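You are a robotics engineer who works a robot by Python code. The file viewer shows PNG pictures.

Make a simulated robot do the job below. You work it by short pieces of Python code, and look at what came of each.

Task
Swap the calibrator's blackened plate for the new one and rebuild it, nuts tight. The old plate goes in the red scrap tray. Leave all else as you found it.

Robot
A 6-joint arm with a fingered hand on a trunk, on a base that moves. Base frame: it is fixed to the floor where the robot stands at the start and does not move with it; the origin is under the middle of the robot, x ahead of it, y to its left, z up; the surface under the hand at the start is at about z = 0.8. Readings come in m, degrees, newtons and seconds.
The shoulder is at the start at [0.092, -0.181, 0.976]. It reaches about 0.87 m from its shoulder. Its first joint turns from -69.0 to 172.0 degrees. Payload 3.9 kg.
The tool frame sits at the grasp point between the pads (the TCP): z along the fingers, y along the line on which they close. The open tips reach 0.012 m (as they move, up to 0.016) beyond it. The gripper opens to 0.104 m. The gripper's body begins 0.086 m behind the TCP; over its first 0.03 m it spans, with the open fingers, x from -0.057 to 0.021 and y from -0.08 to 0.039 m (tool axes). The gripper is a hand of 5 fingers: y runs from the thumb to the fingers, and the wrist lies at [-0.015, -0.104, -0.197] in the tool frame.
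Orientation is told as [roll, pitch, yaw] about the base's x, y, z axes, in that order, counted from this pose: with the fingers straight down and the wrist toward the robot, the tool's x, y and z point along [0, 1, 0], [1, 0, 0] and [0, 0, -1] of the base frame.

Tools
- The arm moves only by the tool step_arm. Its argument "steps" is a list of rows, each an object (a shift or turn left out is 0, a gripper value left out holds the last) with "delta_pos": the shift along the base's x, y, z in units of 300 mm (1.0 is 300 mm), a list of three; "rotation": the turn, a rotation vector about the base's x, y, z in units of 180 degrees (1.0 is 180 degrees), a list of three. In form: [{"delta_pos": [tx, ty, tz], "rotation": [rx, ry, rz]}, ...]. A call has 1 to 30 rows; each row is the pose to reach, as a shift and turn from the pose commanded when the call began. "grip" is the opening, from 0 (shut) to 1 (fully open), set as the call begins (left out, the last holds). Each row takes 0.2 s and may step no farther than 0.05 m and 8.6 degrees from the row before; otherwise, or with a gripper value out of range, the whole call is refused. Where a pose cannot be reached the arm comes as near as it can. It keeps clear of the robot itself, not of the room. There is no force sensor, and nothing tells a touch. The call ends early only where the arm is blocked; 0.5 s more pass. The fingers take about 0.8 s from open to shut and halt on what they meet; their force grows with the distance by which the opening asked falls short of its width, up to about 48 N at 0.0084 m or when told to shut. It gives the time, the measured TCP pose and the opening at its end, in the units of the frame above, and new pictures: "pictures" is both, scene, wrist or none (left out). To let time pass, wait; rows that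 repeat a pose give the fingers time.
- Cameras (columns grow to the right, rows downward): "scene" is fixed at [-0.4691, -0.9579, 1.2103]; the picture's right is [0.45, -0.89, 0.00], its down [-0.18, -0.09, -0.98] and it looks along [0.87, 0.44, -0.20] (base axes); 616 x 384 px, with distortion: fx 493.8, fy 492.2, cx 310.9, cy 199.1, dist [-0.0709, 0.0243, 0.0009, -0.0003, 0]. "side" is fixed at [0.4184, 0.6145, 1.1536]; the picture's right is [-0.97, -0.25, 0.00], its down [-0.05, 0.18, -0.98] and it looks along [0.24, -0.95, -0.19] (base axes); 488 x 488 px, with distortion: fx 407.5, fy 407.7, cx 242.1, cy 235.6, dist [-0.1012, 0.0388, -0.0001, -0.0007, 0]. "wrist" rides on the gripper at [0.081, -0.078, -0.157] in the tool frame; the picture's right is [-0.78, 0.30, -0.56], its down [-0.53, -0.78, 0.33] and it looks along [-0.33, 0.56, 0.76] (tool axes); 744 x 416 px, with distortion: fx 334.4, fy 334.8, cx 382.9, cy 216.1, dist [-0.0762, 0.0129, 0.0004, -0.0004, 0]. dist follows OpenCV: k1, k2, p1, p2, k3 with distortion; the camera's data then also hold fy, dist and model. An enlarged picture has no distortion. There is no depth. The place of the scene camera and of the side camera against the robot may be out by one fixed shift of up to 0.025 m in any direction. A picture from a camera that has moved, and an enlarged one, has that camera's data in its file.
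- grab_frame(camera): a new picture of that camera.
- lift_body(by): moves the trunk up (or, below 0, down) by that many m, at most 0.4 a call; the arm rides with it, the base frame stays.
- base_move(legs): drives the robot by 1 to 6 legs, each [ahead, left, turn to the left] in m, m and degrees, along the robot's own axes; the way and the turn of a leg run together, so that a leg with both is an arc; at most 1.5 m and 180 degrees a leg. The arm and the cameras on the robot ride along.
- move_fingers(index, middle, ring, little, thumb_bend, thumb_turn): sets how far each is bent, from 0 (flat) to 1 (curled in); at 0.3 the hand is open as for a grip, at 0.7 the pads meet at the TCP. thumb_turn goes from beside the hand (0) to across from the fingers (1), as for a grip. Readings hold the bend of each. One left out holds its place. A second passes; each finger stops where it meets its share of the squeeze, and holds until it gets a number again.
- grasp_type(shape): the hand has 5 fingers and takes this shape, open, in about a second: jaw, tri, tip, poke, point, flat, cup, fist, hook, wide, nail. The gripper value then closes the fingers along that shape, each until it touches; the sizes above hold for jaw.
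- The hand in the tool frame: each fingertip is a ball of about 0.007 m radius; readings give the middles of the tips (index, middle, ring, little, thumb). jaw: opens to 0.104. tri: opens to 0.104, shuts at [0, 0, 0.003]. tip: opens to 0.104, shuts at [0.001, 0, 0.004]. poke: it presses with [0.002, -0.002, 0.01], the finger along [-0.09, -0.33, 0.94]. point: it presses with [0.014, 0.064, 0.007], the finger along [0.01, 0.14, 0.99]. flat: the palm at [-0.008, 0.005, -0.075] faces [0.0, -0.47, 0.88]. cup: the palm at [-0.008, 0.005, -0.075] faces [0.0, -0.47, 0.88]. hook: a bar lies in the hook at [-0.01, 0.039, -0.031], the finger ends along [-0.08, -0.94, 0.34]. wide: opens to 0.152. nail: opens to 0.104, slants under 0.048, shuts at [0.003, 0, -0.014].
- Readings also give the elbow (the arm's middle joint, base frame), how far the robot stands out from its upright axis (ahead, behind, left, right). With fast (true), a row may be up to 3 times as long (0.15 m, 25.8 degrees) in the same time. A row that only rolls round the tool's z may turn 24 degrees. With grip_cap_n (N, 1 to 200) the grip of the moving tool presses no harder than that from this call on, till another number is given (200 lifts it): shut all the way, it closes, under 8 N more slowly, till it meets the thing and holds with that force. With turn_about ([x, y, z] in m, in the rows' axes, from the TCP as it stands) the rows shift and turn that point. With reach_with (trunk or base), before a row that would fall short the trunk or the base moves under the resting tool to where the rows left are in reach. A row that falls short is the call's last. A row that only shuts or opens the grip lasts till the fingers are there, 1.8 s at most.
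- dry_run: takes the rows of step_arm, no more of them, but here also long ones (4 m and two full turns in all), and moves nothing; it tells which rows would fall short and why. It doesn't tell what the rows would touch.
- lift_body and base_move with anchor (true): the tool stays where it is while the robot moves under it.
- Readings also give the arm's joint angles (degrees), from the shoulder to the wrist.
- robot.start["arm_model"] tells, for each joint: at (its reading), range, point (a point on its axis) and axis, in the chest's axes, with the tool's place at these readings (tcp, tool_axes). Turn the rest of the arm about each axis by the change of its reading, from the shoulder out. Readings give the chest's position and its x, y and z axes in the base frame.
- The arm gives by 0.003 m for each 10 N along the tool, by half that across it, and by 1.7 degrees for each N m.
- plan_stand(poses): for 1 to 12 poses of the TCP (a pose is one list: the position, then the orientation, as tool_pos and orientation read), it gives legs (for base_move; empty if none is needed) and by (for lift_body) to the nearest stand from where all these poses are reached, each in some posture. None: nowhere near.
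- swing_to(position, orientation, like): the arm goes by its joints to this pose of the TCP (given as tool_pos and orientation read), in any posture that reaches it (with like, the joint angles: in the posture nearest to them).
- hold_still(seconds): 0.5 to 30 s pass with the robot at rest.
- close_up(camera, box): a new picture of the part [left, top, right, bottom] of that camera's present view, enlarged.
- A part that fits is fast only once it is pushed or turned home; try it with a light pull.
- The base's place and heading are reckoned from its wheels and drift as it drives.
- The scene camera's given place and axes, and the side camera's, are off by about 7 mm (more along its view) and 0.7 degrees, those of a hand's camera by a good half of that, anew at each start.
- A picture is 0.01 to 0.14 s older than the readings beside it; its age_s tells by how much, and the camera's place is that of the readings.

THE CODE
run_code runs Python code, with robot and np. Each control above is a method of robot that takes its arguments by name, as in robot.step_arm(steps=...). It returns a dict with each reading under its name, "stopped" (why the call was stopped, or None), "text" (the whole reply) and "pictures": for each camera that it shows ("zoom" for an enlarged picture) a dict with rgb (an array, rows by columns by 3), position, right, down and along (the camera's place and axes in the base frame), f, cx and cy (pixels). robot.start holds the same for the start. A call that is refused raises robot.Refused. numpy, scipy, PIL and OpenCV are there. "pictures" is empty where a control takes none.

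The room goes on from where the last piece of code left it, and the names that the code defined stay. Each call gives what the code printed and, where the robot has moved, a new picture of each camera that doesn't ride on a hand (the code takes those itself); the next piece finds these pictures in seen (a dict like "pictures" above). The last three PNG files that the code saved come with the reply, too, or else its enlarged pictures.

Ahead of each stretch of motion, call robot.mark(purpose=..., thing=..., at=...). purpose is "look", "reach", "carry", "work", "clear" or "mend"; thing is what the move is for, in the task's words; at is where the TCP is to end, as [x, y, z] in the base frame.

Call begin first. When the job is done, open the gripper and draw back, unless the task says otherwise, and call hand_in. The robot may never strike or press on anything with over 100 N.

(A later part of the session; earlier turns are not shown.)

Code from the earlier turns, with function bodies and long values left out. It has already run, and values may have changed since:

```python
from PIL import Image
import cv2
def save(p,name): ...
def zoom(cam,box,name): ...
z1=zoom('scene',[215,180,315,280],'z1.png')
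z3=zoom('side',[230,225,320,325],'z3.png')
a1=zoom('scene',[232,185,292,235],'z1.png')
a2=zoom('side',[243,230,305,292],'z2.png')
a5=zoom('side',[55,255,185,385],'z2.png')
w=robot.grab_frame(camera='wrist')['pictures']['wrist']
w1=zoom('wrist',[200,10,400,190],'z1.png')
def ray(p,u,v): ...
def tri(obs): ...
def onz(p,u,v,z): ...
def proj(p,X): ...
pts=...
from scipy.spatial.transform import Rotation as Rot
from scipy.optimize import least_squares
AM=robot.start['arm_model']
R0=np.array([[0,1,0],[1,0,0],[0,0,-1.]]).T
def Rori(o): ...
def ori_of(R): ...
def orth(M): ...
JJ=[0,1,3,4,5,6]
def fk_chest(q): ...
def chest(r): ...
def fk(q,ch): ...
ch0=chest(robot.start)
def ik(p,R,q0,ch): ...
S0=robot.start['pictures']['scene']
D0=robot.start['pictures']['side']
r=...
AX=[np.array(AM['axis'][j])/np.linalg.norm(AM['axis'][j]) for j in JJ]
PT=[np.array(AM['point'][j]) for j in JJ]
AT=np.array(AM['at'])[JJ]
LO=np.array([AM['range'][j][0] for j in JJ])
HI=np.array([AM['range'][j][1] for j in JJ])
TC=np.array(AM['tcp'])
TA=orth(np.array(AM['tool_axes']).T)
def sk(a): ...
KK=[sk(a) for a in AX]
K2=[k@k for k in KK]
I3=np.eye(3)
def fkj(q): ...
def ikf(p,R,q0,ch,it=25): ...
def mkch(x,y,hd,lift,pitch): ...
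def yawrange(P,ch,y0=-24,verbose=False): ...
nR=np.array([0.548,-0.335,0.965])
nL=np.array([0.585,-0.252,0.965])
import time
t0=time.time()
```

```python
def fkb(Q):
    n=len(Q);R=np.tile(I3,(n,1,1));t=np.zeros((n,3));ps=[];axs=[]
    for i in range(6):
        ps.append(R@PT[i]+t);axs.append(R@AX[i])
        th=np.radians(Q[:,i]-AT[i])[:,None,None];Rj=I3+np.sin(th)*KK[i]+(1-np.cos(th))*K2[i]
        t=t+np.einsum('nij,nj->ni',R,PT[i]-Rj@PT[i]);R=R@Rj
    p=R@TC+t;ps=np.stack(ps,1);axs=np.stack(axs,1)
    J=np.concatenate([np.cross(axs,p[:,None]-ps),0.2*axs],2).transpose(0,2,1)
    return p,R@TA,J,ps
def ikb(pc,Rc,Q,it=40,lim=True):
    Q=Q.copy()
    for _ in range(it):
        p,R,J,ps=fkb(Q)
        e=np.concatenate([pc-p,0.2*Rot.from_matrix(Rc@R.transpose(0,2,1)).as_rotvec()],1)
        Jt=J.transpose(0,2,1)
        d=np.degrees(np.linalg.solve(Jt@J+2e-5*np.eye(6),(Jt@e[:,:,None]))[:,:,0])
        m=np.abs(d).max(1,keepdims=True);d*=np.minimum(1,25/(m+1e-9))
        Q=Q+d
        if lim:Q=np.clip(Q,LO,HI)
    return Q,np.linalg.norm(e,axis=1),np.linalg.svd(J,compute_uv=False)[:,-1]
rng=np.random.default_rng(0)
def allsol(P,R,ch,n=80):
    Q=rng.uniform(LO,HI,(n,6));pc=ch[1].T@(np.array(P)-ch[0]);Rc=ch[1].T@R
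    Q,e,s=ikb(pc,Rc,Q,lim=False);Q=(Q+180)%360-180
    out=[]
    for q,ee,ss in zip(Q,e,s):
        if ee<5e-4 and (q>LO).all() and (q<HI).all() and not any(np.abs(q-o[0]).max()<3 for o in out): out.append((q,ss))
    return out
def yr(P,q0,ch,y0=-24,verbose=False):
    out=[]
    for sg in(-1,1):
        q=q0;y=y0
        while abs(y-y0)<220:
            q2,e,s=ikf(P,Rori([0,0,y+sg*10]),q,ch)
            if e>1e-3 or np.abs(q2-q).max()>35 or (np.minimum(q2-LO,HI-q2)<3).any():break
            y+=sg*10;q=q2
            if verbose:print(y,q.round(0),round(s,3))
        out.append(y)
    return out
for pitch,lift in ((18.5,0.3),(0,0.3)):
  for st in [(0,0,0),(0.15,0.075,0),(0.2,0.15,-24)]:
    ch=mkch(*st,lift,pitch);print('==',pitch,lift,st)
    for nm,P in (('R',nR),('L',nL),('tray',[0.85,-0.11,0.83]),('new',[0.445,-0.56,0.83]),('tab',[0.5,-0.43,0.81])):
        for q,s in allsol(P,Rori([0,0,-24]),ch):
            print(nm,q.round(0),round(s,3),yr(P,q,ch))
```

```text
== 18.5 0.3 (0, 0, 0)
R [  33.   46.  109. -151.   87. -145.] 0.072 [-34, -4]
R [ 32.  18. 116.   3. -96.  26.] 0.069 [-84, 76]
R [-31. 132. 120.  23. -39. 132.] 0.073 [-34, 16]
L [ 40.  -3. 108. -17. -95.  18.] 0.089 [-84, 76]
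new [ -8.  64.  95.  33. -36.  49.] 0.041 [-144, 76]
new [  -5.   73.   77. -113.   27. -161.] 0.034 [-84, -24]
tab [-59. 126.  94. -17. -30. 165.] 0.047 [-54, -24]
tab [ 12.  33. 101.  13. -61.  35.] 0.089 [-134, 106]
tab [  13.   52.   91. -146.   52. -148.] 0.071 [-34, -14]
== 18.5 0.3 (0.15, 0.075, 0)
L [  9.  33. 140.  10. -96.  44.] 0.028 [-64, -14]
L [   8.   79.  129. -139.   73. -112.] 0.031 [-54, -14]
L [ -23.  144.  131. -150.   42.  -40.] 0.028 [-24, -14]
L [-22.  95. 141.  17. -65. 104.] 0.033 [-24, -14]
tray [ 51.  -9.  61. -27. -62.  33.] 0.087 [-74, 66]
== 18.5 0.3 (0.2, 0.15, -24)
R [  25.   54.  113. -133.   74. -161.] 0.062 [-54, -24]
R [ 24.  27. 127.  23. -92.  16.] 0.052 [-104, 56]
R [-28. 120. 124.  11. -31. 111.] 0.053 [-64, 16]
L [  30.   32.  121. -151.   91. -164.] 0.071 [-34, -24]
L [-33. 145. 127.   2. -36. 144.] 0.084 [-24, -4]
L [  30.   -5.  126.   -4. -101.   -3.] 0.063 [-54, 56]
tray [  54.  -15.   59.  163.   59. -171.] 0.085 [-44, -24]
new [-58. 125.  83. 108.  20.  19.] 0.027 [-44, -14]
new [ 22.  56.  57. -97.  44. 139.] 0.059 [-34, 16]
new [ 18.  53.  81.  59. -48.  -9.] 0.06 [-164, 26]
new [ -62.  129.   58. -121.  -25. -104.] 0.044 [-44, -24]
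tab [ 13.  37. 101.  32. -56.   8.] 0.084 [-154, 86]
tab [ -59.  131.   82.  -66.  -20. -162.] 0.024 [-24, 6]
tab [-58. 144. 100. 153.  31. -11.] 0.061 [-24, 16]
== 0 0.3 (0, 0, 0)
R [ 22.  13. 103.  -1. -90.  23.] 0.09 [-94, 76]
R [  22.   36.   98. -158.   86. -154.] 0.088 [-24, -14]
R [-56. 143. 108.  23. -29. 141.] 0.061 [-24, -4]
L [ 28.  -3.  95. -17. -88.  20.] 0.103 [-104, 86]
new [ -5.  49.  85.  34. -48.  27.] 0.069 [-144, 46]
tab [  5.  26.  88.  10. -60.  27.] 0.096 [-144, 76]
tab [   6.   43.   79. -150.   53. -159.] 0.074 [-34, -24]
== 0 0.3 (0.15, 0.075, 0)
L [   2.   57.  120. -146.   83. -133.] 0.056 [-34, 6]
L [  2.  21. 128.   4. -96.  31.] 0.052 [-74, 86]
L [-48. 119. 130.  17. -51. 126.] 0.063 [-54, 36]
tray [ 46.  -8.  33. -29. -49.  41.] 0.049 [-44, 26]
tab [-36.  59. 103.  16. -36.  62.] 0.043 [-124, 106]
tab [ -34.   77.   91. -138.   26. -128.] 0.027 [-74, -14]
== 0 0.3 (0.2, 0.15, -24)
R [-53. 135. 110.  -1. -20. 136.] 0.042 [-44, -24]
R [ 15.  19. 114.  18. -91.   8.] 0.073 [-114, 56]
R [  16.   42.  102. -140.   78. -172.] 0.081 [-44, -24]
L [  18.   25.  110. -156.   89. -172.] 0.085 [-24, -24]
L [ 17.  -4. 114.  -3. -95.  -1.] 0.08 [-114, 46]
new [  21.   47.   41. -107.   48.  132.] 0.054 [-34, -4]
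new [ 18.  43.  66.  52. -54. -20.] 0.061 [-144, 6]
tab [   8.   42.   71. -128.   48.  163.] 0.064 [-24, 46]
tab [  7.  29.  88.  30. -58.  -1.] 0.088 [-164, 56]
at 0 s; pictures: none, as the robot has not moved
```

```python
qm=np.array([20,15,110,0,-90,25.])
def reach(P,yaw,ch,q0=qm):
    q,e,s=ikf(P,Rori([0,0,yaw]),q0,ch,60)
    return q,e,s
for pitch in (0,9,18.5):
  for lift in (0.25,0.3,0.35):
    for st in [(0.08,0.06,0),(0.12,0.08,0),(0.14,0.14,0),(0.18,0.16,-10),(0.15,0.1,-10),(0.2,0.2,-15)]:
        ch=mkch(*st,lift,pitch);o=[]
        for P in (nR,nL):
            q,e,s=reach(P,-24,ch);o.append((yr(P,q,ch),int(q[2])) if e<1e-3 else None)
        ee=[]
        for P,yw,q0 in (([0.845,-0.115,0.82],0,[50,-9,50,-27,-60,33]),([0.445,-0.56,0.83],-24,[0,50,85,34,-48,20]),([0.56,-0.29,1.05],-24,qm),([0.52,-0.43,0.81],-24,qm)):
            q,e,s=reach(P,yw,ch,q0);ee.append((round(e,3),int(q[2])))
        print(pitch,lift,st,o,[(float(a),b) for a,b in ee])
r=robot.plan_stand(poses=[[0.548,-0.335,0.97,0,0,y] for y in(-80,-24,60)]+[[0.585,-0.252,0.97,0,0,y] for y in(-80,-24,60)]+[[0.445,-0.56,0.83,0,0,-24],[0.845,-0.115,0.82,0,0,0],[0.56,-0.29,1.05,0,0,-24]])
print(r['text'])
```

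```text
0 0.25 (0.08, 0.06, 0) [([-54, 76], 122), ([-74, 76], 116)] [(0.03, 3), (0.225, 74), (0.006, 124), (0.0, 101)]
0 0.25 (0.12, 0.08, 0) [None, ([-54, 86], 125)] [(0.0, 35), (0.043, 66), (0.0, 134), (0.0, 104)]
0 0.25 (0.14, 0.14, 0) [None, ([-54, -14], 127)] [(0.0, 46), (0.076, 61), (0.085, 134), (0.002, 94)]
0 0.25 (0.18, 0.16, -10) [None, ([-64, 66], 125)] [(0.0, 48), (0.0, 77), (0.0, 131), (0.0, 96)]
0 0.25 (0.15, 0.1, -10) [([-64, 76], 125), ([-84, 66], 121)] [(0.0, 32), (0.0, 90), (0.016, 128), (0.0, 101)]
0 0.25 (0.2, 0.2, -15) [([-84, 66], 117), ([-84, 66], 121)] [(0.0, 46), (0.0, 61), (0.0, 125), (0.0, 88)]
0 0.3 (0.08, 0.06, 0) [([-84, 86], 118), ([-84, 76], 113)] [(0.047, 2), (0.0, 85), (0.0, 123), (0.0, 93)]
0 0.3 (0.12, 0.08, 0) [([-74, -24], 124), ([-84, 86], 121)] [(1.114, 2), (0.0, 81), (0.0, 132), (0.0, 96)]
0 0.3 (0.14, 0.14, 0) [None, ([-74, 86], 123)] [(0.0, 30), (0.0, 74), (0.089, 132), (0.0, 89)]
0 0.3 (0.18, 0.16, -10) [([-84, -14], 119), ([-94, 76], 121)] [(0.0, 35), (0.0, 68), (0.0, 129), (0.0, 88)]
0 0.3 (0.15, 0.1, -10) [([-84, 76], 121), ([-94, 66], 118)] [(1.372, 2), (0.0, 82), (0.0, 127), (0.0, 94)]
0 0.3 (0.2, 0.2, -15) [([-104, 66], 114), ([-94, 66], 118)] [(0.0, 31), (0.0, 50), (0.0, 124), (0.0, 80)]
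0 0.35 (0.08, 0.06, 0) [([-94, 86], 112), ([-94, 86], 108)] [(0.069, 2), (0.0, 76), (0.0, 120), (0.0, 83)]
0 0.35 (0.12, 0.08, 0) [([-94, 96], 118), ([-94, 86], 116)] [(0.029, 27), (0.0, 77), (0.0, 128), (0.0, 87)]
0 0.35 (0.14, 0.14, 0) [None, ([-94, 96], 117)] [(0.016, 27), (0.0, 63), (0.069, 129), (0.0, 80)]
0 0.35 (0.18, 0.16, -10) [([-104, 76], 114), ([-104, 76], 116)] [(0.01, 35), (0.0, 56), (0.0, 126), (0.0, 78)]
0 0.35 (0.15, 0.1, -10) [([-104, 76], 115), ([-104, 76], 113)] [(0.031, 27), (0.0, 73), (0.0, 124), (0.0, 84)]
0 0.35 (0.2, 0.2, -15) [([-114, 76], 108), ([-114, 76], 113)] [(0.014, 13), (0.002, 27), (0.0, 121), (0.0, 69)]
9 0.25 (0.08, 0.06, 0) [([-44, -24], 128), ([-64, 76], 122)] [(0.0, 24), (0.265, 112), (0.013, 130), (0.0, 106)]
9 0.25 (0.12, 0.08, 0) [None, ([-34, 36], 131)] [(0.0, 52), (0.291, 71), (0.034, 140), (0.038, 105)]
9 0.25 (0.14, 0.14, 0) [None, None] [(0.0, 59), (0.034, 55), (0.124, 140), (0.266, 113)]
9 0.25 (0.18, 0.16, -10) [None, ([-44, 76], 131)] [(0.0, 61), (0.005, 65), (0.047, 137), (0.0, 100)]
9 0.25 (0.15, 0.1, -10) [([-54, -14], 131), ([-74, 66], 127)] [(0.0, 50), (0.142, 100), (0.025, 135), (0.0, 107)]
9 0.25 (0.2, 0.2, -15) [None, ([-64, 66], 128)] [(0.0, 59), (0.0, 69), (0.019, 131), (0.0, 94)]
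9 0.3 (0.08, 0.06, 0) [([-74, -4], 124), ([-84, 86], 119)] [(0.024, 6), (0.0, 82), (0.0, 129), (0.0, 98)]
9 0.3 (0.12, 0.08, 0) [None, ([-74, 86], 127)] [(0.0, 40), (0.065, 73), (0.038, 139), (0.0, 100)]
9 0.3 (0.14, 0.14, 0) [None, ([-64, -24], 129)] [(0.0, 49), (0.0, 64), (0.145, 140), (0.0, 93)]
9 0.3 (0.18, 0.16, -10) [None, ([-84, 76], 127)] [(0.0, 51), (0.0, 74), (0.045, 135), (0.0, 93)]
9 0.3 (0.15, 0.1, -10) [([-84, 76], 127), ([-94, 76], 124)] [(0.0, 38), (0.0, 87), (0.0, 133), (0.0, 99)]
9 0.3 (0.2, 0.2, -15) [([-94, -24], 119), ([-94, 66], 124)] [(0.0, 50), (0.0, 59), (0.012, 130), (0.0, 86)]
9 0.35 (0.08, 0.06, 0) [([-94, 96], 118), ([-94, 86], 114)] [(0.043, 2), (0.0, 81), (0.0, 126), (0.0, 89)]
9 0.35 (0.12, 0.08, 0) [([-84, -24], 124), ([-84, 96], 122)] [(0.001, 14), (0.0, 80), (0.0, 135), (0.0, 92)]
9 0.35 (0.14, 0.14, 0) [None, ([-84, 6], 123)] [(0.0, 33), (0.0, 68), (0.149, 137), (0.0, 85)]
9 0.35 (0.18, 0.16, -10) [([-94, -24], 119), ([-104, 86], 122)] [(0.0, 37), (0.0, 64), (0.016, 132), (0.0, 84)]
9 0.35 (0.15, 0.1, -10) [([-94, 86], 121), ([-104, 76], 119)] [(0.012, 15), (0.0, 78), (0.0, 131), (0.0, 90)]
9 0.35 (0.2, 0.2, -15) [([-104, 76], 114), ([-104, 76], 119)] [(0.0, 34), (0.0, 44), (0.0, 127), (0.0, 76)]
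18.5 0.25 (0.08, 0.06, 0) [None, ([-34, 86], 128)] [(0.0, 46), (0.302, 69), (0.0, 138), (0.0, 108)]
18.5 0.25 (0.12, 0.08, 0) [None, ([-24, -14], 137)] [(0.0, 64), (0.324, 69), (0.062, 143), (0.337, 130)]
18.5 0.25 (0.14, 0.14, 0) [None, None] [(0.0, 70), (0.185, 56), (0.136, 143), (0.283, 116)]
18.5 0.25 (0.18, 0.16, -10) [None, ([-34, -24], 138)] [(0.0, 71), (0.108, 66), (0.082, 142), (0.132, 111)]
18.5 0.25 (0.15, 0.1, -10) [None, ([-74, 76], 133)] [(0.0, 62), (0.23, 107), (0.008, 142), (0.0, 111)]
18.5 0.25 (0.2, 0.2, -15) [None, ([-44, -14], 134)] [(0.0, 70), (0.0, 74), (0.06, 136), (0.0, 99)]
18.5 0.3 (0.08, 0.06, 0) [None, ([-74, 86], 125)] [(0.0, 33), (0.077, 66), (0.0, 136), (0.0, 103)]
18.5 0.3 (0.12, 0.08, 0) [None, ([-64, -4], 133)] [(0.0, 55), (0.114, 71), (0.069, 143), (0.0, 103)]
18.5 0.3 (0.14, 0.14, 0) [None, None] [(0.0, 62), (0.058, 68), (0.163, 143), (0.003, 86)]
18.5 0.3 (0.18, 0.16, -10) [None, ([-74, -4], 133)] [(0.0, 63), (0.0, 79), (0.102, 142), (0.0, 97)]
18.5 0.3 (0.15, 0.1, -10) [([-74, -24], 133), ([-94, 76], 130)] [(0.0, 53), (0.0, 83), (0.0, 140), (0.0, 104)]
18.5 0.3 (0.2, 0.2, -15) [None, ([-84, 76], 130)] [(0.0, 62), (0.0, 66), (0.072, 136), (0.0, 92)]
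18.5 0.35 (0.08, 0.06, 0) [([-84, -4], 124), ([-84, 86], 120)] [(0.021, 12), (0.0, 83), (0.0, 133), (0.0, 94)]
18.5 0.35 (0.12, 0.08, 0) [None, ([-84, 96], 128)] [(0.0, 42), (0.0, 76), (0.059, 141), (0.0, 95)]
18.5 0.35 (0.14, 0.14, 0) [None, ([-74, -24], 128)] [(0.0, 51), (0.0, 71), (0.204, 143), (0.0, 88)]
18.5 0.35 (0.18, 0.16, -10) [None, ([-94, 86], 128)] [(0.0, 53), (0.0, 69), (0.094, 139), (0.0, 89)]
18.5 0.35 (0.15, 0.1, -10) [([-94, 86], 127), ([-104, 76], 125)] [(0.0, 40), (0.0, 83), (0.0, 137), (0.0, 95)]
18.5 0.35 (0.2, 0.2, -15) [None, ([-104, 76], 124)] [(0.0, 51), (0.0, 54), (0.058, 133), (0.0, 83)]
legs: None
by: None
at 0 s; pictures: scene, side
```

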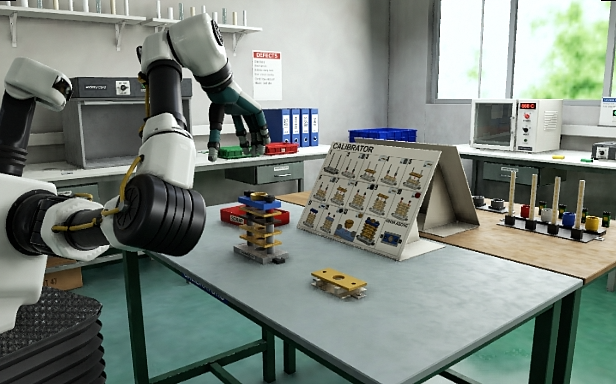

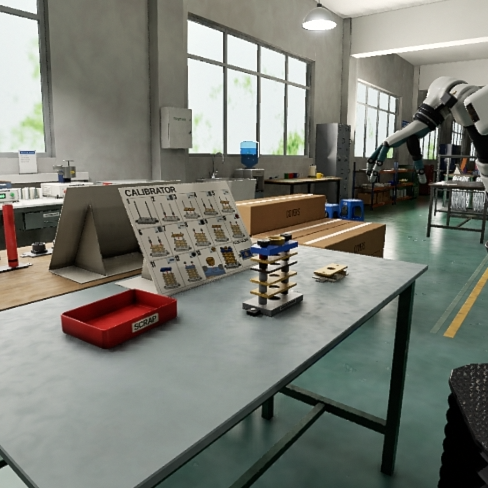

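```python
def ps(l):
    r=robot.plan_stand(poses=l);return r['text'].replace('\n',' ')
def nuts(ys): return [[0.548,-0.335,0.965,0,0,y] for y in ys]+[[0.585,-0.252,0.965,0,0,y] for y in ys]
NP=[[0.445,-0.56,0.83,0,0,-24]];UP=[[0.56,-0.29,1.03,0,0,-24]]
print('nuts wide',ps(nuts((-80,-24,60))))
print('nuts wide+np',ps(nuts((-80,-24,60))+NP+UP))
print('nuts mid',ps(nuts((-60,-24,50))+NP+UP))
print('nuts -24',ps(nuts((-24,))+NP+UP))
for yw in (-24,0,20):
  for T in ([0.845,-0.115,0.82],[0.82,-0.13,0.82]):
    print('tray',yw,T,ps(nuts((-60,-24,50))+NP+UP+[T+[0,0,yw]]),'|',ps(nuts((-60,-24,50))+NP+UP+[T+[0,-15,yw]]))
```

```text
nuts wide legs: [[0.075, 0.0, 0.0]] by: 0.3
nuts wide+np legs: [[0.075, 0.0, 0.0]] by: 0.3
nuts mid legs: [] by: 0.2
nuts -24 legs: [] by: 0.2
tray -24 [0.845, -0.115, 0.82] legs: [[0.225, 0.15, 0.0], [0.0, 0.0, -15.0]] by: 0.2 | legs: [[0.225, 0.075, 0.0], [0.0, 0.0, -15.0]] by: 0.3
tray -24 [0.82, -0.13, 0.82] legs: [[0.225, 0.15, 0.0], [0.0, 0.0, -15.0]] by: 0.2 | legs: [[0.15, 0.075, 0.0]] by: 0.3
tray 0 [0.845, -0.115, 0.82] legs: [[0.225, 0.15, 0.0], [0.0, 0.0, -15.0]] by: 0.2 | legs: [[0.225, 0.15, 0.0], [0.0, 0.0, -15.0]] by: 0.2
tray 0 [0.82, -0.13, 0.82] legs: [[0.225, 0.15, 0.0], [0.0, 0.0, -15.0]] by: 0.2 | legs: [[0.225, 0.15, 0.0], [0.0, 0.0, -15.0]] by: 0.2
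tray 20 [0.845, -0.115, 0.82] legs: [[0.225, 0.15, 0.0], [0.0, 0.0, -15.0]] by: 0.2 | legs: [[0.225, 0.15, 0.0], [0.0, 0.0, -15.0]] by: 0.2
tray 20 [0.82, -0.13, 0.82] legs: [[0.225, 0.15, 0.0], [0.0, 0.0, -15.0]] by: 0.2 | legs: [[0.225, 0.15, 0.0], [0.0, 0.0, -15.0]] by: 0.2
at 0 s; pictures: scene, side
```

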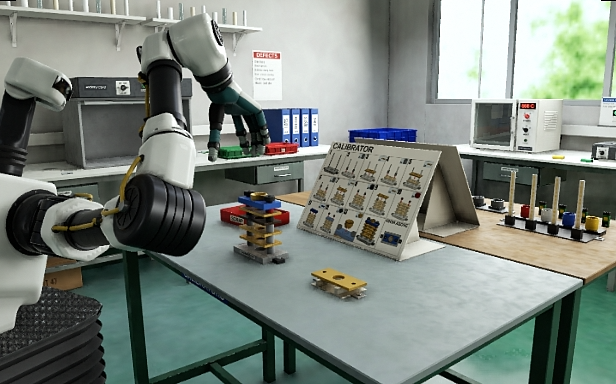

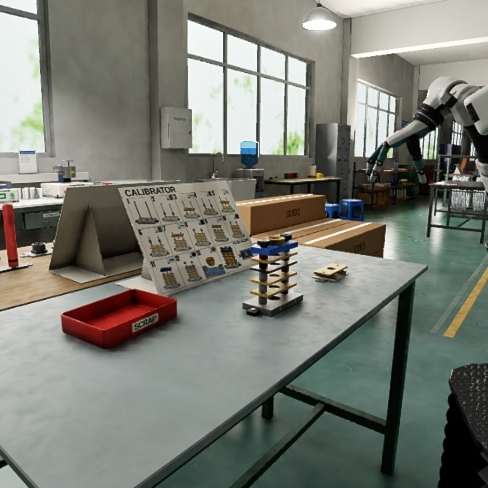

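```python
def rel(l,st):
    c,s=np.cos(np.radians(st[2])),np.sin(np.radians(st[2]));o=[]
    for p in l:
        dx,dy=p[0]-st[0],p[1]-st[1]
        o.append([float(c*dx+s*dy),float(-s*dx+c*dy),p[2],0,0,p[5]-st[2]])
    return o
TR=[[0.845,-0.115,0.82,0,0,0]];TB=[[0.5,-0.45,0.805,0,0,-24],[0.62,-0.12,0.805,0,0,-24]]
for st in [(0.2,0.16,-15),(0.21,0.18,-15),(0.18,0.12,-12),(0.2,0.15,-10),(0.19,0.13,-15)]:
    print(st,'| nuts',ps(rel(nuts((-90,-60,-24,20,60))+UP,st)),'| np',ps(rel(NP+TB,st)),'| tray',ps(rel(TR,st)),'| all',ps(rel(nuts((-80,-24,55))+UP+NP+TB+TR,st)))
```

```text
(0.2, 0.16, -15) | nuts legs: [[0.0, -0.075, 0.0]] by: 0.3 | np legs: [[-0.225, -0.225, 0.0], [0.0, 0.0, 15.0]] by: -0.1 | tray legs: [] by: 0.0 | all legs: None by: None
(0.21, 0.18, -15) | nuts legs: [[0.075, 0.075, 0.0]] by: -0.1 | np legs: [[-0.075, 0.0, 0.0]] by: 0.1 | tray legs: [] by: 0.0 | all legs: None by: None
(0.18, 0.12, -12) | nuts legs: [] by: 0.3 | np legs: [[-0.15, -0.075, 0.0]] by: 0.1 | tray legs: [] by: 0.0 | all legs: None by: None
(0.2, 0.15, -10) | nuts legs: [] by: 0.3 | np legs: [[-0.225, -0.15, 0.0]] by: 0.0 | tray legs: [] by: 0.0 | all legs: None by: None
(0.19, 0.13, -15) | nuts legs: [] by: 0.3 | np legs: [[-0.225, -0.15, 0.0]] by: 0.0 | tray legs: [] by: 0.0 | all legs: None by: None
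at 0 s; pictures: scene, side
```

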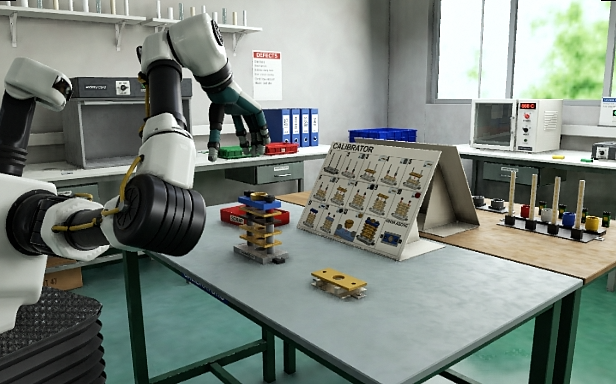

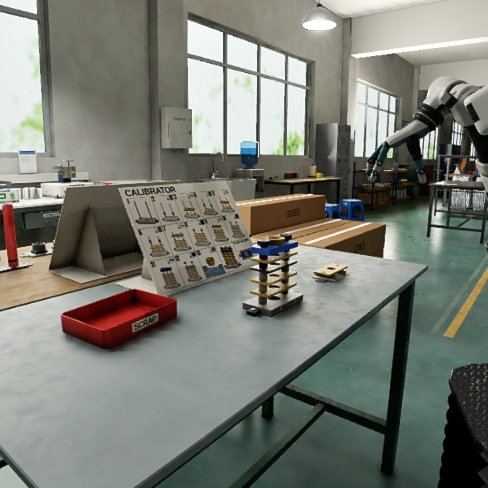

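```python
for st in [(0.18,0.12,-12),(0.2,0.15,-10),(0.16,0.09,-5),(0.17,0.1,-8)]:
    N=nuts((-85,-24,60))+UP
    print(st,'nuts',ps(rel(N,st)))
    for nm,l in (('np',NP),('t1',TB[:1]),('t2',TB[1:]),('tray',TR),('tray2',[[0.83,-0.13,0.82,0,0,10]]),('t3',[[0.62,-0.45,0.805,0,0,-24]])):
        print('   ',nm,ps(rel(N+l,st)))
```

```text
(0.18, 0.12, -12) nuts legs: [] by: 0.3
    np legs: [] by: 0.3
    t1 legs: [] by: 0.3
    t2 legs: [[-0.075, -0.075, 0.0], [0.0, 0.0, 15.0]] by: 0.3
    tray legs: None by: None
    tray2 legs: None by: None
    t3 legs: [] by: 0.3
(0.2, 0.15, -10) nuts legs: [] by: 0.3
    np legs: [[-0.075, -0.075, 0.0]] by: 0.2
    t1 legs: [[-0.075, -0.075, 0.0]] by: 0.2
    t2 legs: [[-0.075, 0.0, 0.0], [0.0, 0.0, 15.0]] by: -0.1
    tray legs: [[0.075, 0.075, 0.0], [0.0, 0.0, -15.0]] by: 0.2
    tray2 legs: [[-0.075, 0.0, 0.0], [0.0, 0.0, 15.0]] by: -0.1
    t3 legs: [[-0.075, -0.075, 0.0]] by: 0.2
(0.16, 0.09, -5) nuts legs: [] by: 0.3
    np legs: [] by: 0.3
    t1 legs: [] by: 0.3
    t2 legs: [[-0.075, -0.075, 0.0], [0.0, 0.0, 15.0]] by: 0.3
    tray legs: None by: None
    tray2 legs: None by: None
    t3 legs: [] by: 0.3
(0.17, 0.1, -8) nuts legs: [] by: 0.3
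    np legs: [[-0.075, -0.075, 0.0]] by: 0.2
    t1 legs: [] by: 0.3
    t2 legs: [[-0.075, -0.075, 0.0]] by: 0.2
    tray legs: None by: None
    tray2 legs: None by: None
    t3 legs: [[-0.075, -0.075, 0.0]] by: 0.2
at 0 s; pictures: scene, side
```

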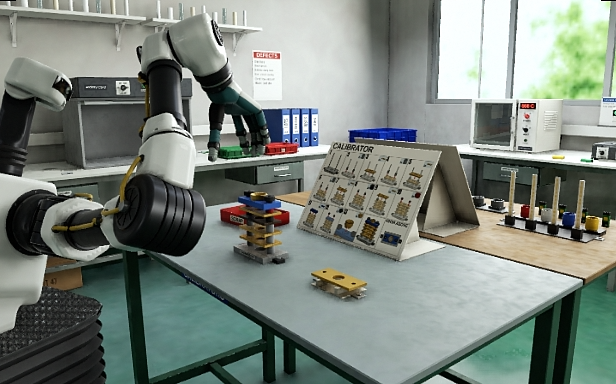

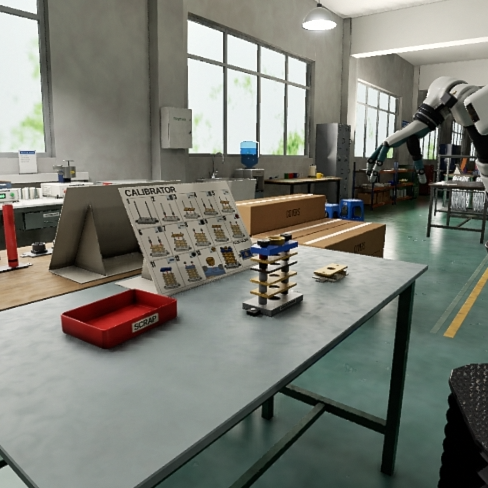

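```python
for k,o in {'base-+':[(z1,187,253),(z3,224,415)],'base--':[(z1,299,303),(z3,381,336)],'bb-+':[(z1,187,274),(z3,225,447)],'bb--':[(z1,300,325),(z3,381,366)],
 'p1-+':[(z1,210,213),(z3,210,343)],'p2':[(z1,209,175),(z3,211,283)],'p3':[(z1,208,137),(z3,213,223)],'p4':[(z1,207,105),(z3,214,175)],'bl':[(z1,205,66),(z3,215,117)]}.items(): print(k,tri(o))
print(onz(z1,400,280,0.826),onz(z3,84,377,0.826),onz(z3,224,415,0.826),onz(a1,453,129,0.9605),onz(a1,322,151,0.9605),onz(a2,59,130,0.9605),onz(a2,208,154,0.9605))
def zq(cam,box): return robot.close_up(camera=cam,box=box)['pictures']['zoom']
REF={'scene':[zq('scene',[212,183,314,247]),zq('scene',[212,213,314,277])],'side':[zq('side',[232,228,314,310]),zq('side',[232,250,314,332])],
 'wrist':[zq('wrist',[220,15,360,93]),zq('wrist',[220,60,360,138]),zq('wrist',[220,110,360,188])]}
REFN={'scene':zq('scene',[290,252,392,316]),'side':zq('side',[292,235,374,317]),'wrist':zq('wrist',[320,232,460,318])}
# the hand as the fixed cameras see it
H0={'scene':zq('scene',[185,100,287,164]),'side':zq('side',[355,115,437,197])}
ft=np.array(robot.start['fingertips']);Rt=Rori(robot.start['orientation']);ftw=ft@Rt.T+robot.start['tool_pos']
def marked(p,X,name,rad=0.007):
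    im=p['rgb'].copy()
    for x,uv in zip(np.atleast_2d(X),proj(p,X)):
        d=(x-p['position'])@p['along'];cv2.circle(im,(int(round(uv[0])),int(round(uv[1]))),max(2,int(p['f']*rad/d)),(255,0,255),1)
    Image.fromarray(im).save(name)
marked(H0['scene'],ftw,'z1.png');marked(H0['side'],ftw,'z2.png');marked(w,ftw,'z3.png')
```

```text
base-+ (array([ 0.5615, -0.2038,  0.8296]), [0.0011, 0.0011])
base-- (array([ 0.5052, -0.3309,  0.8286]), [0.0014, 0.0014])
bb-+ (array([ 0.5608, -0.2037,  0.8146]), [0.0011, 0.0011])
bb-- (array([ 0.5051, -0.331 ,  0.8134]), [0.002, 0.002])
p1-+ (array([ 0.5707, -0.2176,  0.8577]), [0.0012, 0.0012])
p2 (array([ 0.5705, -0.2181,  0.8853]), [0.0008, 0.0008])
p3 (array([ 0.57  , -0.2187,  0.9126]), [0.0006, 0.0006])
p4 (array([ 0.5699, -0.2187,  0.9348]), [0.0008, 0.0008])
bl (array([ 0.5697, -0.218 ,  0.9616]), [0.0012, 0.0012])
[ 0.5876 -0.3591  0.826 ] [ 0.6346 -0.2416  0.826 ] [ 0.5621 -0.2103  0.826 ] [ 0.5785 -0.3425  0.9605] [ 0.5296 -0.3229  0.9605] [ 0.6136 -0.2322  0.9605] [ 0.5679 -0.213   0.9605]
at 0 s; pictures: z1.png, z2.png, z3.png
```

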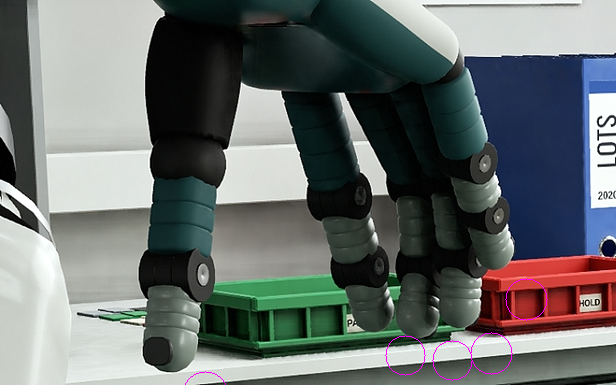

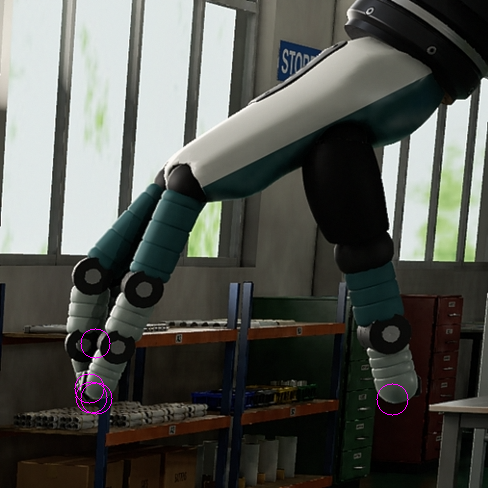

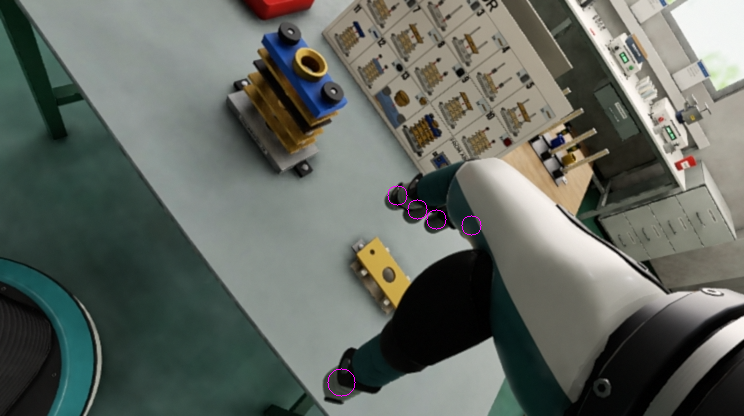

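```python
from scipy import ndimage as ndi
# primitives: ('b',cx,cy,hx,hy,z0,z1) ('c',cx,cy,r,z0,z1) ('h',cx,cy,r,z) hole rim
def samples(prims,cam,ds=0.002,dense=1):
    P=[];T=[];ID=[]
    for i,pr in enumerate(prims):
        if pr[0]=='b':
            _,cx,cy,hx,hy,z0,z1=pr
            segs=[]
            for z in(z0,z1):
                for s in(-1,1):
                    segs.append(((cx+s*hx,cy-hy,z),(cx+s*hx,cy+hy,z),30));segs.append(((cx-hx,cy+s*hy,z),(cx+hx,cy+s*hy,z),14))
            for s in(-1,1):
                for t in(-1,1):segs.append(((cx+s*hx,cy+t*hy,z0),(cx+s*hx,cy+t*hy,z1),3))
            for a,b,n in segs:
                a=np.array(a);b=np.array(b);tt=(np.arange(n)+1)/(n+1)
                P.append(a+tt[:,None]*(b-a));T.append(np.tile((b-a)/np.linalg.norm(b-a),(n,1)));ID+=[i]*n
        else:
            cx,cy,r=pr[1:4];n=32*dense;an=(np.arange(n)+.5)*2*np.pi/n
            for z in pr[4:]:
                P.append(np.stack([cx+r*np.cos(an),cy+r*np.sin(an),np.full(n,z)],1));T.append(np.stack([-np.sin(an),np.cos(an),0*an],1));ID+=[i]*n
            if pr[0]=='c':
                z0,z1=pr[4:];d=cam[:2]-[cx,cy];a0=np.arctan2(d[1],d[0]);da=np.arccos(min(1,r/np.linalg.norm(d)))
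                m=6*dense
                for s in(-1,1):
                    a=a0+s*da;tt=(np.arange(m)+1)/(m+1)
                    P.append(np.stack([np.full(m,cx+r*np.cos(a)),np.full(m,cy+r*np.sin(a)),z0+tt*(z1-z0)],1));T.append(np.tile([0,0,1.],(m,1)));ID+=[i]*m
    return np.vstack(P),np.vstack(T),np.array(ID)
def visible(prims,P,cam,eps=0.00025):
    D=cam-P;D/=np.linalg.norm(D,axis=1,keepdims=True);D=np.where(np.abs(D)<1e-9,1e-9,D);vis=np.ones(len(P),bool)
    for pr in prims:
        if pr[0]=='b':
            _,cx,cy,hx,hy,z0,z1=pr;lo=np.array([cx-hx,cy-hy,z0])+eps;hi=np.array([cx+hx,cy+hy,z1])-eps
            t1=(lo-P)/D;t2=(hi-P)/D;a=np.minimum(t1,t2).max(1);b=np.maximum(t1,t2).min(1)
            vis&=~((b>a)&(b>0))
        elif pr[0]=='c':
            _,cx,cy,r,z0,z1=pr;o=P[:,:2]-[cx,cy];A=(D[:,:2]**2).sum(1);B=(o*D[:,:2]).sum(1);C=(o*o).sum(1)-(r-eps)**2
            disc=B*B-A*C;sq=np.sqrt(np.maximum(disc,0));t1=(z0+eps-P[:,2])/D[:,2];t2=(z1-eps-P[:,2])/D[:,2]
            a=np.maximum((-B-sq)/A,np.minimum(t1,t2));b=np.minimum((-B+sq)/A,np.maximum(t1,t2))
            vis&=~((disc>0)&(b>a)&(b>0))
    return vis
def prep(p):
    if 'g' not in p:
        im=np.sqrt(p['rgb'].astype(float)/255+0.01)*255
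        p['g']=[ndi.gaussian_filter(im[:,:,c],0.9) for c in range(3)]
    return p['g']
def search(p,uv,nrm,rng_px,thr=2.5):
    g=prep(p);H,W=g[0].shape;ss=np.arange(-rng_px-1,rng_px+1.01,0.5);tg=np.stack([-nrm[:,1],nrm[:,0]],1)
    prof=np.zeros((len(uv),len(ss),3))
    for o in(-2,-1,0,1,2):
        q=uv[:,None]+o*tg[:,None]+ss[None,:,None]*nrm[:,None]
        for c in range(3):prof[:,:,c]+=ndi.map_coordinates(g[c],[q[:,:,1],q[:,:,0]],order=1,mode='nearest')/5
    gr=np.linalg.norm(prof[:,2:]-prof[:,:-2],axis=2);s2=ss[1:-1]
    wt=np.exp(-0.5*(s2/(0.8*rng_px))**2);loc=np.zeros_like(gr,bool);loc[:,1:-1]=(gr[:,1:-1]>=gr[:,2:])&(gr[:,1:-1]>=gr[:,:-2])
    k=np.argmax(np.sqrt(gr)*wt*loc,1);k=np.clip(k,1,len(s2)-2);i=np.arange(len(k))
    a,b,c=gr[i,k-1],gr[i,k],gr[i,k+1];off=s2[k]+0.5*np.clip(0.5*(a-c)/(a-2*b+c-1e-9),-1,1)
    ok=(b>thr)&loc[i,k]&(uv[:,0]>4)&(uv[:,0]<W-5)&(uv[:,1]>4)&(uv[:,1]<H-5)
    return off,ok
def camRT(p): return orth(np.array([p['right'],p['down'],p['along']]).T),np.array(p['position'],float)
def pj(p,R,t,X):
    c=(X-t)@R;return np.stack([p['cx']+p['f']*c[:,0]/c[:,2],p['cy']+p['f']*c[:,1]/c[:,2]],1)
def RZ(a): return Rot.from_euler('z',a,degrees=True).as_matrix()
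def RV(v): return Rot.from_rotvec(v).as_matrix()
DIM=dict(bx=0.036,by=0.0695,bz=0.015,px=0.026,py=0.060,t=0.005,g=0.0225,k=0.017,r=0.013,bl=0.014,s=0.046,rs=0.0095,rn=0.014,rh=0.0085,hh=0.006,hn=0.016,rc=0.0185,hc=0.014,hole=0.013,rnh=0.004)
def levels(d):
    z=d['bz'];L={}
    for i in(1,2,3):z+=d['g'];L['p%d'%i]=z;z+=d['t']
    L['k']=z;z+=d['k'];L['p4']=z;z+=d['t'];L['r']=z;z+=d['r'];L['blue']=z;z+=d['bl'];L['top']=z
    return L
ALLP=['p3','kL','kR','p4','rL','rR','blue','nL','nR','cup']
def model(d,have=ALLP):
    L=levels(d);M=[('b',0,0,d['bx'],d['by'],0,d['bz'])];s=d['s']
    for n in('p1','p2','p3','p4'):
        if n in('p1','p2') or n in have:M+=[('b',0,0,d['px'],d['py'],L[n],L[n]+d['t']),('h',0,0,d['hole'],L[n]+d['t'])]
    for sg,n in((1,'L'),(-1,'R')):
        for i in(1,2,3):M.append(('c',0,sg*s,d['rs'],L['p%d'%i]-d['g'],L['p%d'%i]))
        if 'k'+n in have:M.append(('c',0,sg*s,d['rs'],L['k'],L['p4']))
        if 'r'+n in have:M.append(('c',0,sg*s,d['rs'],L['r'],L['blue']))
        if 'n'+n in have:M+=[('c',0,sg*s,d['rh'],L['top'],L['top']+d['hh']),('c',0,sg*s,d['rn'],L['top']+d['hh'],L['top']+d['hn']),('h',0,sg*s,d['rnh'],L['top']+d['hn'])]
    if 'blue' in have:M.append(('b',0,0,d['px'],d['py'],L['blue'],L['top']))
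    if 'cup' in have:M.append(('c',0,0,d['rc'],L['top'],L['top']+d['hc']))
    return M
def draw(p,R,t,prims,name=None,col=(255,0,255),sc=1):
    P,T,_=samples(prims,t);v=visible(prims,P,t);uv=pj(p,R,t,P[v]);im=p['rgb'].copy()
    if sc!=1: im=cv2.resize(im,None,fx=sc,fy=sc,interpolation=cv2.INTER_CUBIC);uv=(uv+.5)*sc-.5
    for u,vv in uv:
        if abs(u)<1e4 and abs(vv)<1e4:cv2.circle(im,(int(round(u)),int(round(vv))),1 if sc>1 else 0,col,-1)
    if name:Image.fromarray(im).save(name)
    return im
# initial poses from hand-picked points
L=levels(DIM);tp=L['top'];d=DIM
MP={'nutL':[0,d['s'],tp+d['hn']],'nutR':[0,-d['s'],tp+d['hn']],'cup':[0,0,tp+d['hc']],'b-+':[-d['px'],d['py'],tp],'b--':[-d['px'],-d['py'],tp]}
obs={'scene':[(pts[k][0],MP[k]) for k in MP]+[((z1,187,253),[-d['bx'],d['by'],d['bz']]),((z1,299,303),[-d['bx'],-d['by'],d['bz']]),((z1,400,280),[d['bx'],-d['by'],d['bz']])],
'side':[(pts[k][1],MP[k]) for k in MP]+[((z3,224,415),[-d['bx'],d['by'],d['bz']]),((z3,381,336),[-d['bx'],-d['by'],d['bz']]),((z3,84,377),[d['bx'],d['by'],d['bz']])],
'wrist':[(pts[k][2],MP[k]) for k in MP]+[((w1,215,203),[-d['bx'],d['by'],d['bz']]),((w1,339,373),[-d['bx'],-d['by'],d['bz']]),((w1,424,331),[d['bx'],-d['by'],d['bz']])]}
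C0=np.array([0.562,-0.29,0.81]);Y0=-24.
CAM={}
for c in obs:
    R,t=camRT(REF[c][0]);R=RZ(-Y0)@R;t=RZ(-Y0)@(t-C0)
    def res(x): return np.r_[np.concatenate([pj(p,RV(x[:3])@R,t+x[3:],np.array([X]))[0]-[u,v] for (p,u,v),X in obs[c]]),x[:3]/0.02,x[3:]/0.015]
    s=least_squares(res,np.zeros(6));print(c,s.x,np.abs(s.fun).max());CAM[c]=(RV(s.x[:3])@R,t+s.x[3:])
def match(p,R,t,prims,rp,occ=None,dense=1):
    P,T,ID=samples(prims,t,dense=dense);v=visible(prims+(occ or []),P,t);uv=pj(p,R,t,P);tg=pj(p,R,t,P+1e-4*T)-uv;tg/=np.linalg.norm(tg,axis=1,keepdims=True)+1e-12
    n=np.stack([-tg[:,1],tg[:,0]],1);idx=np.where(v)[0];off,ok=search(p,uv[idx],n[idx],rp);idx=idx[ok]
    return idx,uv[idx]+off[ok,None]*n[idx],n[idx]
keys=list(DIM);cams=list(CAM)
for rp in(7,5,4,3,2.5,2):
    Ms=[(c,p,match(p,*CAM[c],model(DIM),rp)) for c in cams for p in REF[c]]
    def unpack(x): return {k:DIM[k]+(0 if k=='s' else x[i]*1e-3) for i,k in enumerate(keys)},{c:(RV(x[len(keys)+6*j:][:3]*1e-3)@CAM[c][0],RV(x[len(keys)+6*j:][:3]*1e-3)@CAM[c][1]+x[len(keys)+6*j+3:][:3]*1e-3) for j,c in enumerate(cams)}
    def res(x):
        d,cm=unpack(x);M=model(d);SP={c:samples(M,cm[c][1])[0] for c in cams}
        return np.concatenate([((pj(p,*cm[c],SP[c][i])-q)*n).sum(1) for c,p,(i,q,n) in Ms]+[x*0.02])
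    s=least_squares(res,np.zeros(len(keys)+18),loss='cauchy',f_scale=rp/5,diff_step=None,max_nfev=12)
    DIM,CAM=unpack(s.x);print(rp,len(s.fun),np.median(np.abs(s.fun)))
print({k:round(v*1000,2) for k,v in DIM.items()});print({k:round(v*1000,2) for k,v in levels(DIM).items()})
for c in cams:
    R,t=camRT(REF[c][0]);Rw=R@CAM[c][0].T;print(c,'C in world',t-Rw@CAM[c][1],Rot.from_matrix(Rw).as_euler('xyz',degrees=True),'dist',np.linalg.norm(CAM[c][1]))
print(np.linalg.norm(CAM['scene'][1]-CAM['side'][1]),np.linalg.norm(S0['position']-D0['position']))
draw(REF['scene'][0],*CAM['scene'],model(DIM),'z1.png',sc=2);draw(REF['side'][0],*CAM['side'],model(DIM),'z2.png',sc=2);_=draw(REF['wrist'][0],*CAM['wrist'],model(DIM),'z3.png',sc=2)
```

```text
scene [ 0.0018 -0.      0.0022  0.007   0.0029 -0.0115] 5.167120378358447
side [-0.0103 -0.0056  0.0004 -0.0053 -0.005  -0.0123] 7.421028398619143
wrist [ 0.003  -0.006   0.0114 -0.0104  0.0006  0.0114] 5.901999547418029
7 5603 0.4221636171045433
5 5585 0.3212218591081124
4 5574 0.3232040465346213
3 5552 0.3125962457064389
2.5 5528 0.30943532893909903
2 5500 0.3042467637351445
{'bx': np.float64(39.7), 'by': np.float64(69.93), 'bz': np.float64(15.6), 'px': np.float64(25.58), 'py': np.float64(59.76), 't': np.float64(5.84), 'g': np.float64(22.07), 'k': np.float64(16.01), 'r': np.float64(11.95), 'bl': np.float64(13.85), 's': 46.0, 'rs': np.float64(9.72), 'rn': np.float64(13.91), 'rh': np.float64(8.21), 'hh': np.float64(5.61), 'hn': np.float64(15.92), 'rc': np.float64(18.03), 'hc': np.float64(14.19), 'hole': np.float64(13.0), 'rnh': np.float64(4.35)}
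{'p1': np.float64(37.67), 'p2': np.float64(65.58), 'p3': np.float64(93.49), 'k': np.float64(99.33), 'p4': np.float64(115.34), 'r': np.float64(121.18), 'blue': np.float64(133.13), 'top': np.float64(146.98)}
scene C in world [ 0.5654 -0.2867  0.817 ] [ -0.0384  -0.3199 -23.9086] dist 1.2943872234335354
side C in world [ 0.5702 -0.2912  0.8098] [  0.2794  -0.187  -24.1933] dist 0.9805971391422759
wrist C in world [ 0.5699 -0.2988  0.7959] [  0.0554  -0.0376 -24.4624] dist 0.5789066972476712
1.8069794559195436 1.8064641983720575
at 0 s; pictures: z1.png, z2.png, z3.png
```

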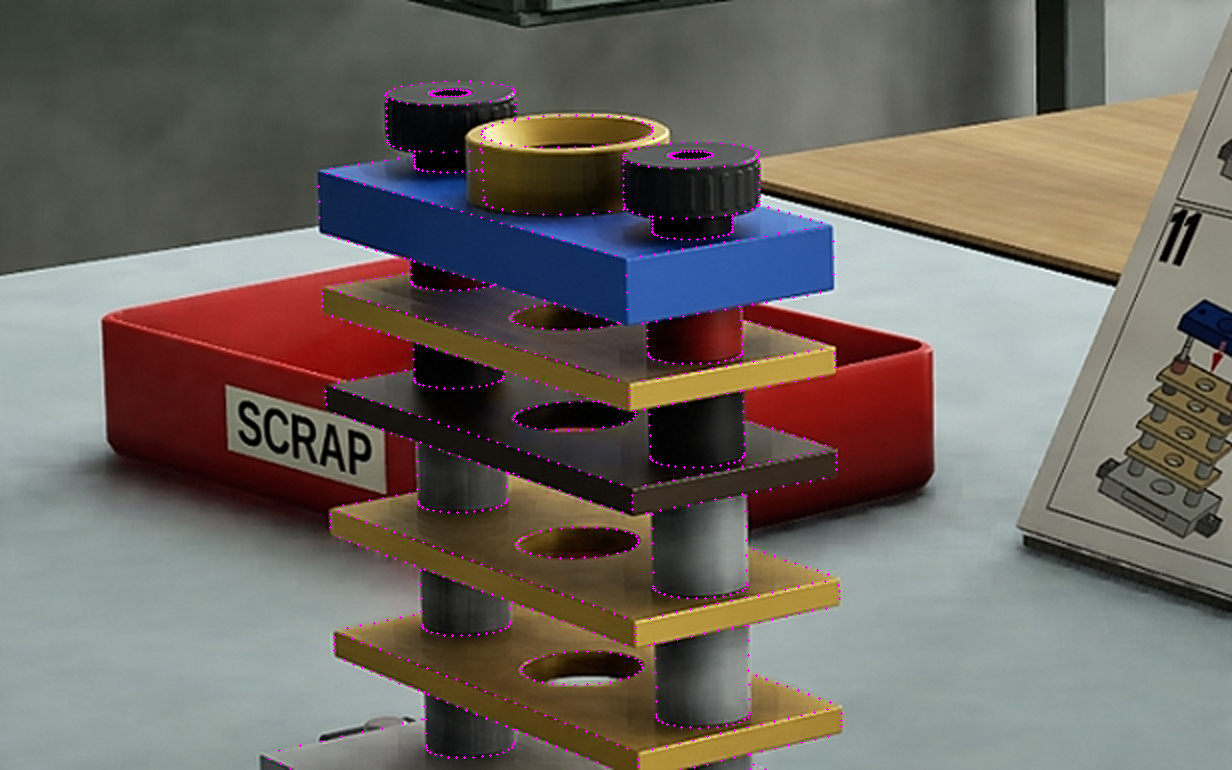

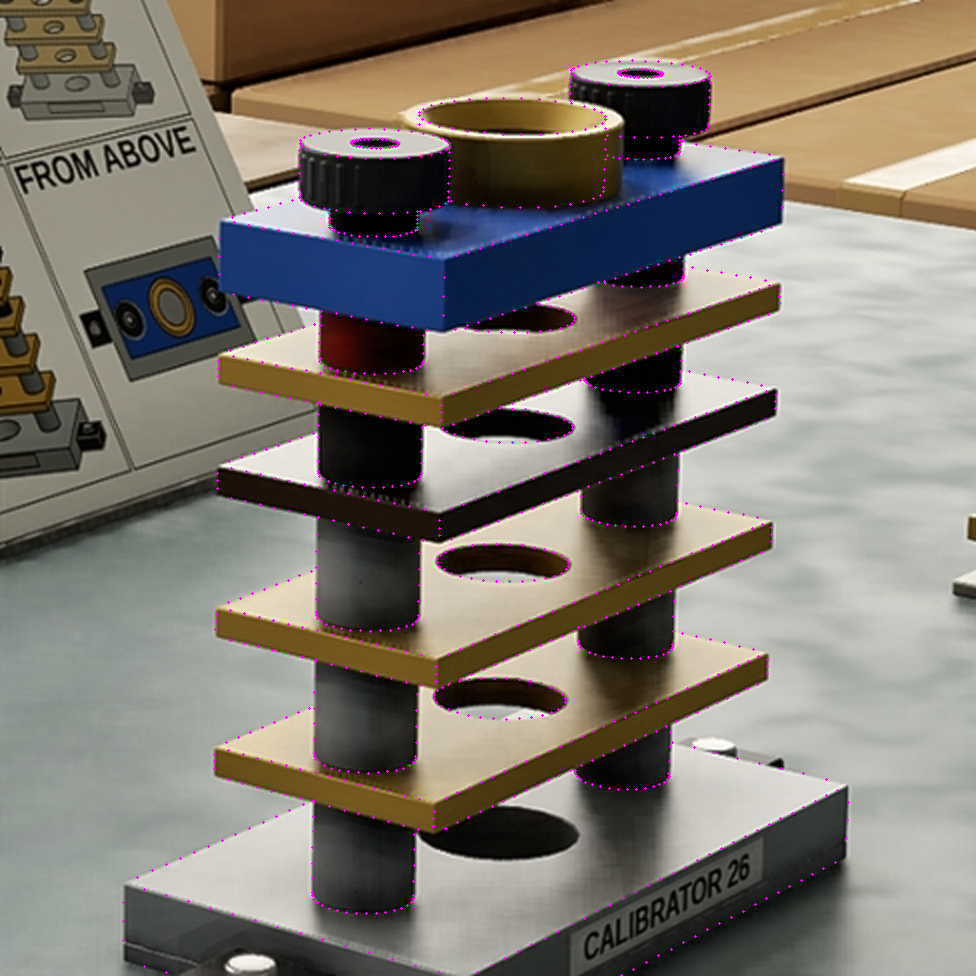

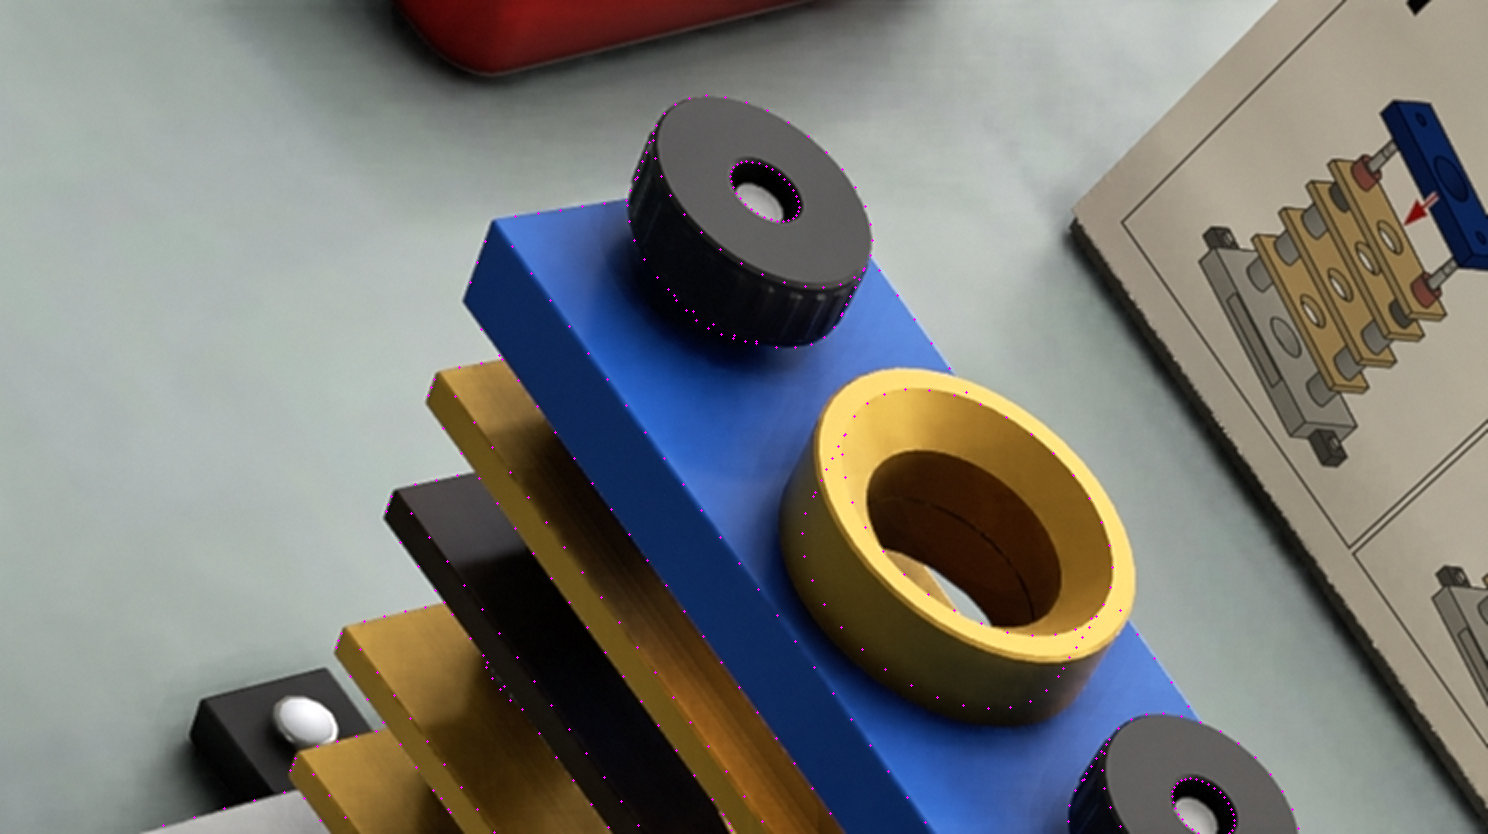

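```python
DIM.update(bx=0.0398,by=0.070,bz=0.016,px=0.0257,py=0.0599,t=0.006,g=0.022,k=0.016,r=0.012,bl=0.014,rs=0.0098,rn=0.014,rh=0.0083,hh=0.0058,hn=0.016,rc=0.020,hc=0.014,hole=0.013,rnh=0.0044)
LOG=[]
def show(r,keys=('time','stopped','tool_pos','orientation','gripper_width','joint angles')):
    print('; '.join('%s %s'%(k,np.round(r[k],4).tolist() if isinstance(r[k],(list,np.ndarray)) else r[k]) for k in keys if k in r))
robot.mark(purpose='reach',thing='brass cup on top of the calibrator',at=[0.57,-0.299,0.957])
r=robot.lift_body(by=0.3);print(r['text'])
r=robot.base_move(legs=[[0.167,0.127,-12]]);print(r['text'])
last=r
w=robot.grab_frame(camera='wrist')['pictures']['wrist'];save(w,'z1.png')
```

```text
time: 4.3
tool_pos: [0.295, -0.4137, 1.3986]
orientation: [-0.1, -0.1, 0.0]
gripper_width: 0.1035
shape: jaw
bend: [0.3, 0.3, 0.3, 0.3, 0.3, 0.97]
fingertips: [[0.0061, 0.0582, 0.0025], [-0.0121, 0.059, 0.0032], [-0.0274, 0.0592, 0.0001], [-0.0428, 0.0567, -0.0189], [0.0001, -0.0595, 0.0014]]
joint angles: [45.9, 114.0, 0.0, 120.3, 114.8, -85.7, 27.3]
elbow: [-0.0624, -0.4857, 1.4179]
trunk travel left (down, up): [-0.405, 0.052]
robot x, y, heading: [0.0007, 0.0016, -0.2]
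stands out: [0.371, 0.284, 0.284, 0.567]
chest position: [-0.0291, -0.0059, 1.3028]
chest axes: [[1.0, 0.0001, -0.0074], [0.0, 1.0, 0.0038], [0.0074, -0.0038, 1.0]]
time: 6.7
tool_pos: [0.3841, -0.3556, 1.3987]
orientation: [-0.1, 0.0, -11.8]
gripper_width: 0.1035
shape: jaw
bend: [0.3, 0.3, 0.3, 0.3, 0.3, 0.97]
fingertips: [[0.0061, 0.0582, 0.0025], [-0.0121, 0.059, 0.0032], [-0.0274, 0.0592, 0.0001], [-0.0428, 0.0567, -0.0189], [0.0001, -0.0595, 0.0014]]
joint angles: [45.8, 114.1, 0.0, 120.1, 114.9, -85.7, 27.1]
elbow: [0.0217, -0.3499, 1.419]
trunk travel left (down, up): [-0.405, 0.052]
robot x, y, heading: [0.1799, 0.1131, -11.8]
stands out: [0.371, 0.311, 0.284, 0.566]
chest position: [0.1518, 0.1109, 1.3026]
chest axes: [[0.979, -0.2037, -0.0076], [0.2037, 0.979, 0.0038], [0.0067, -0.0052, 1.0]]
at 7 s; pictures: scene, side, z1.png
```

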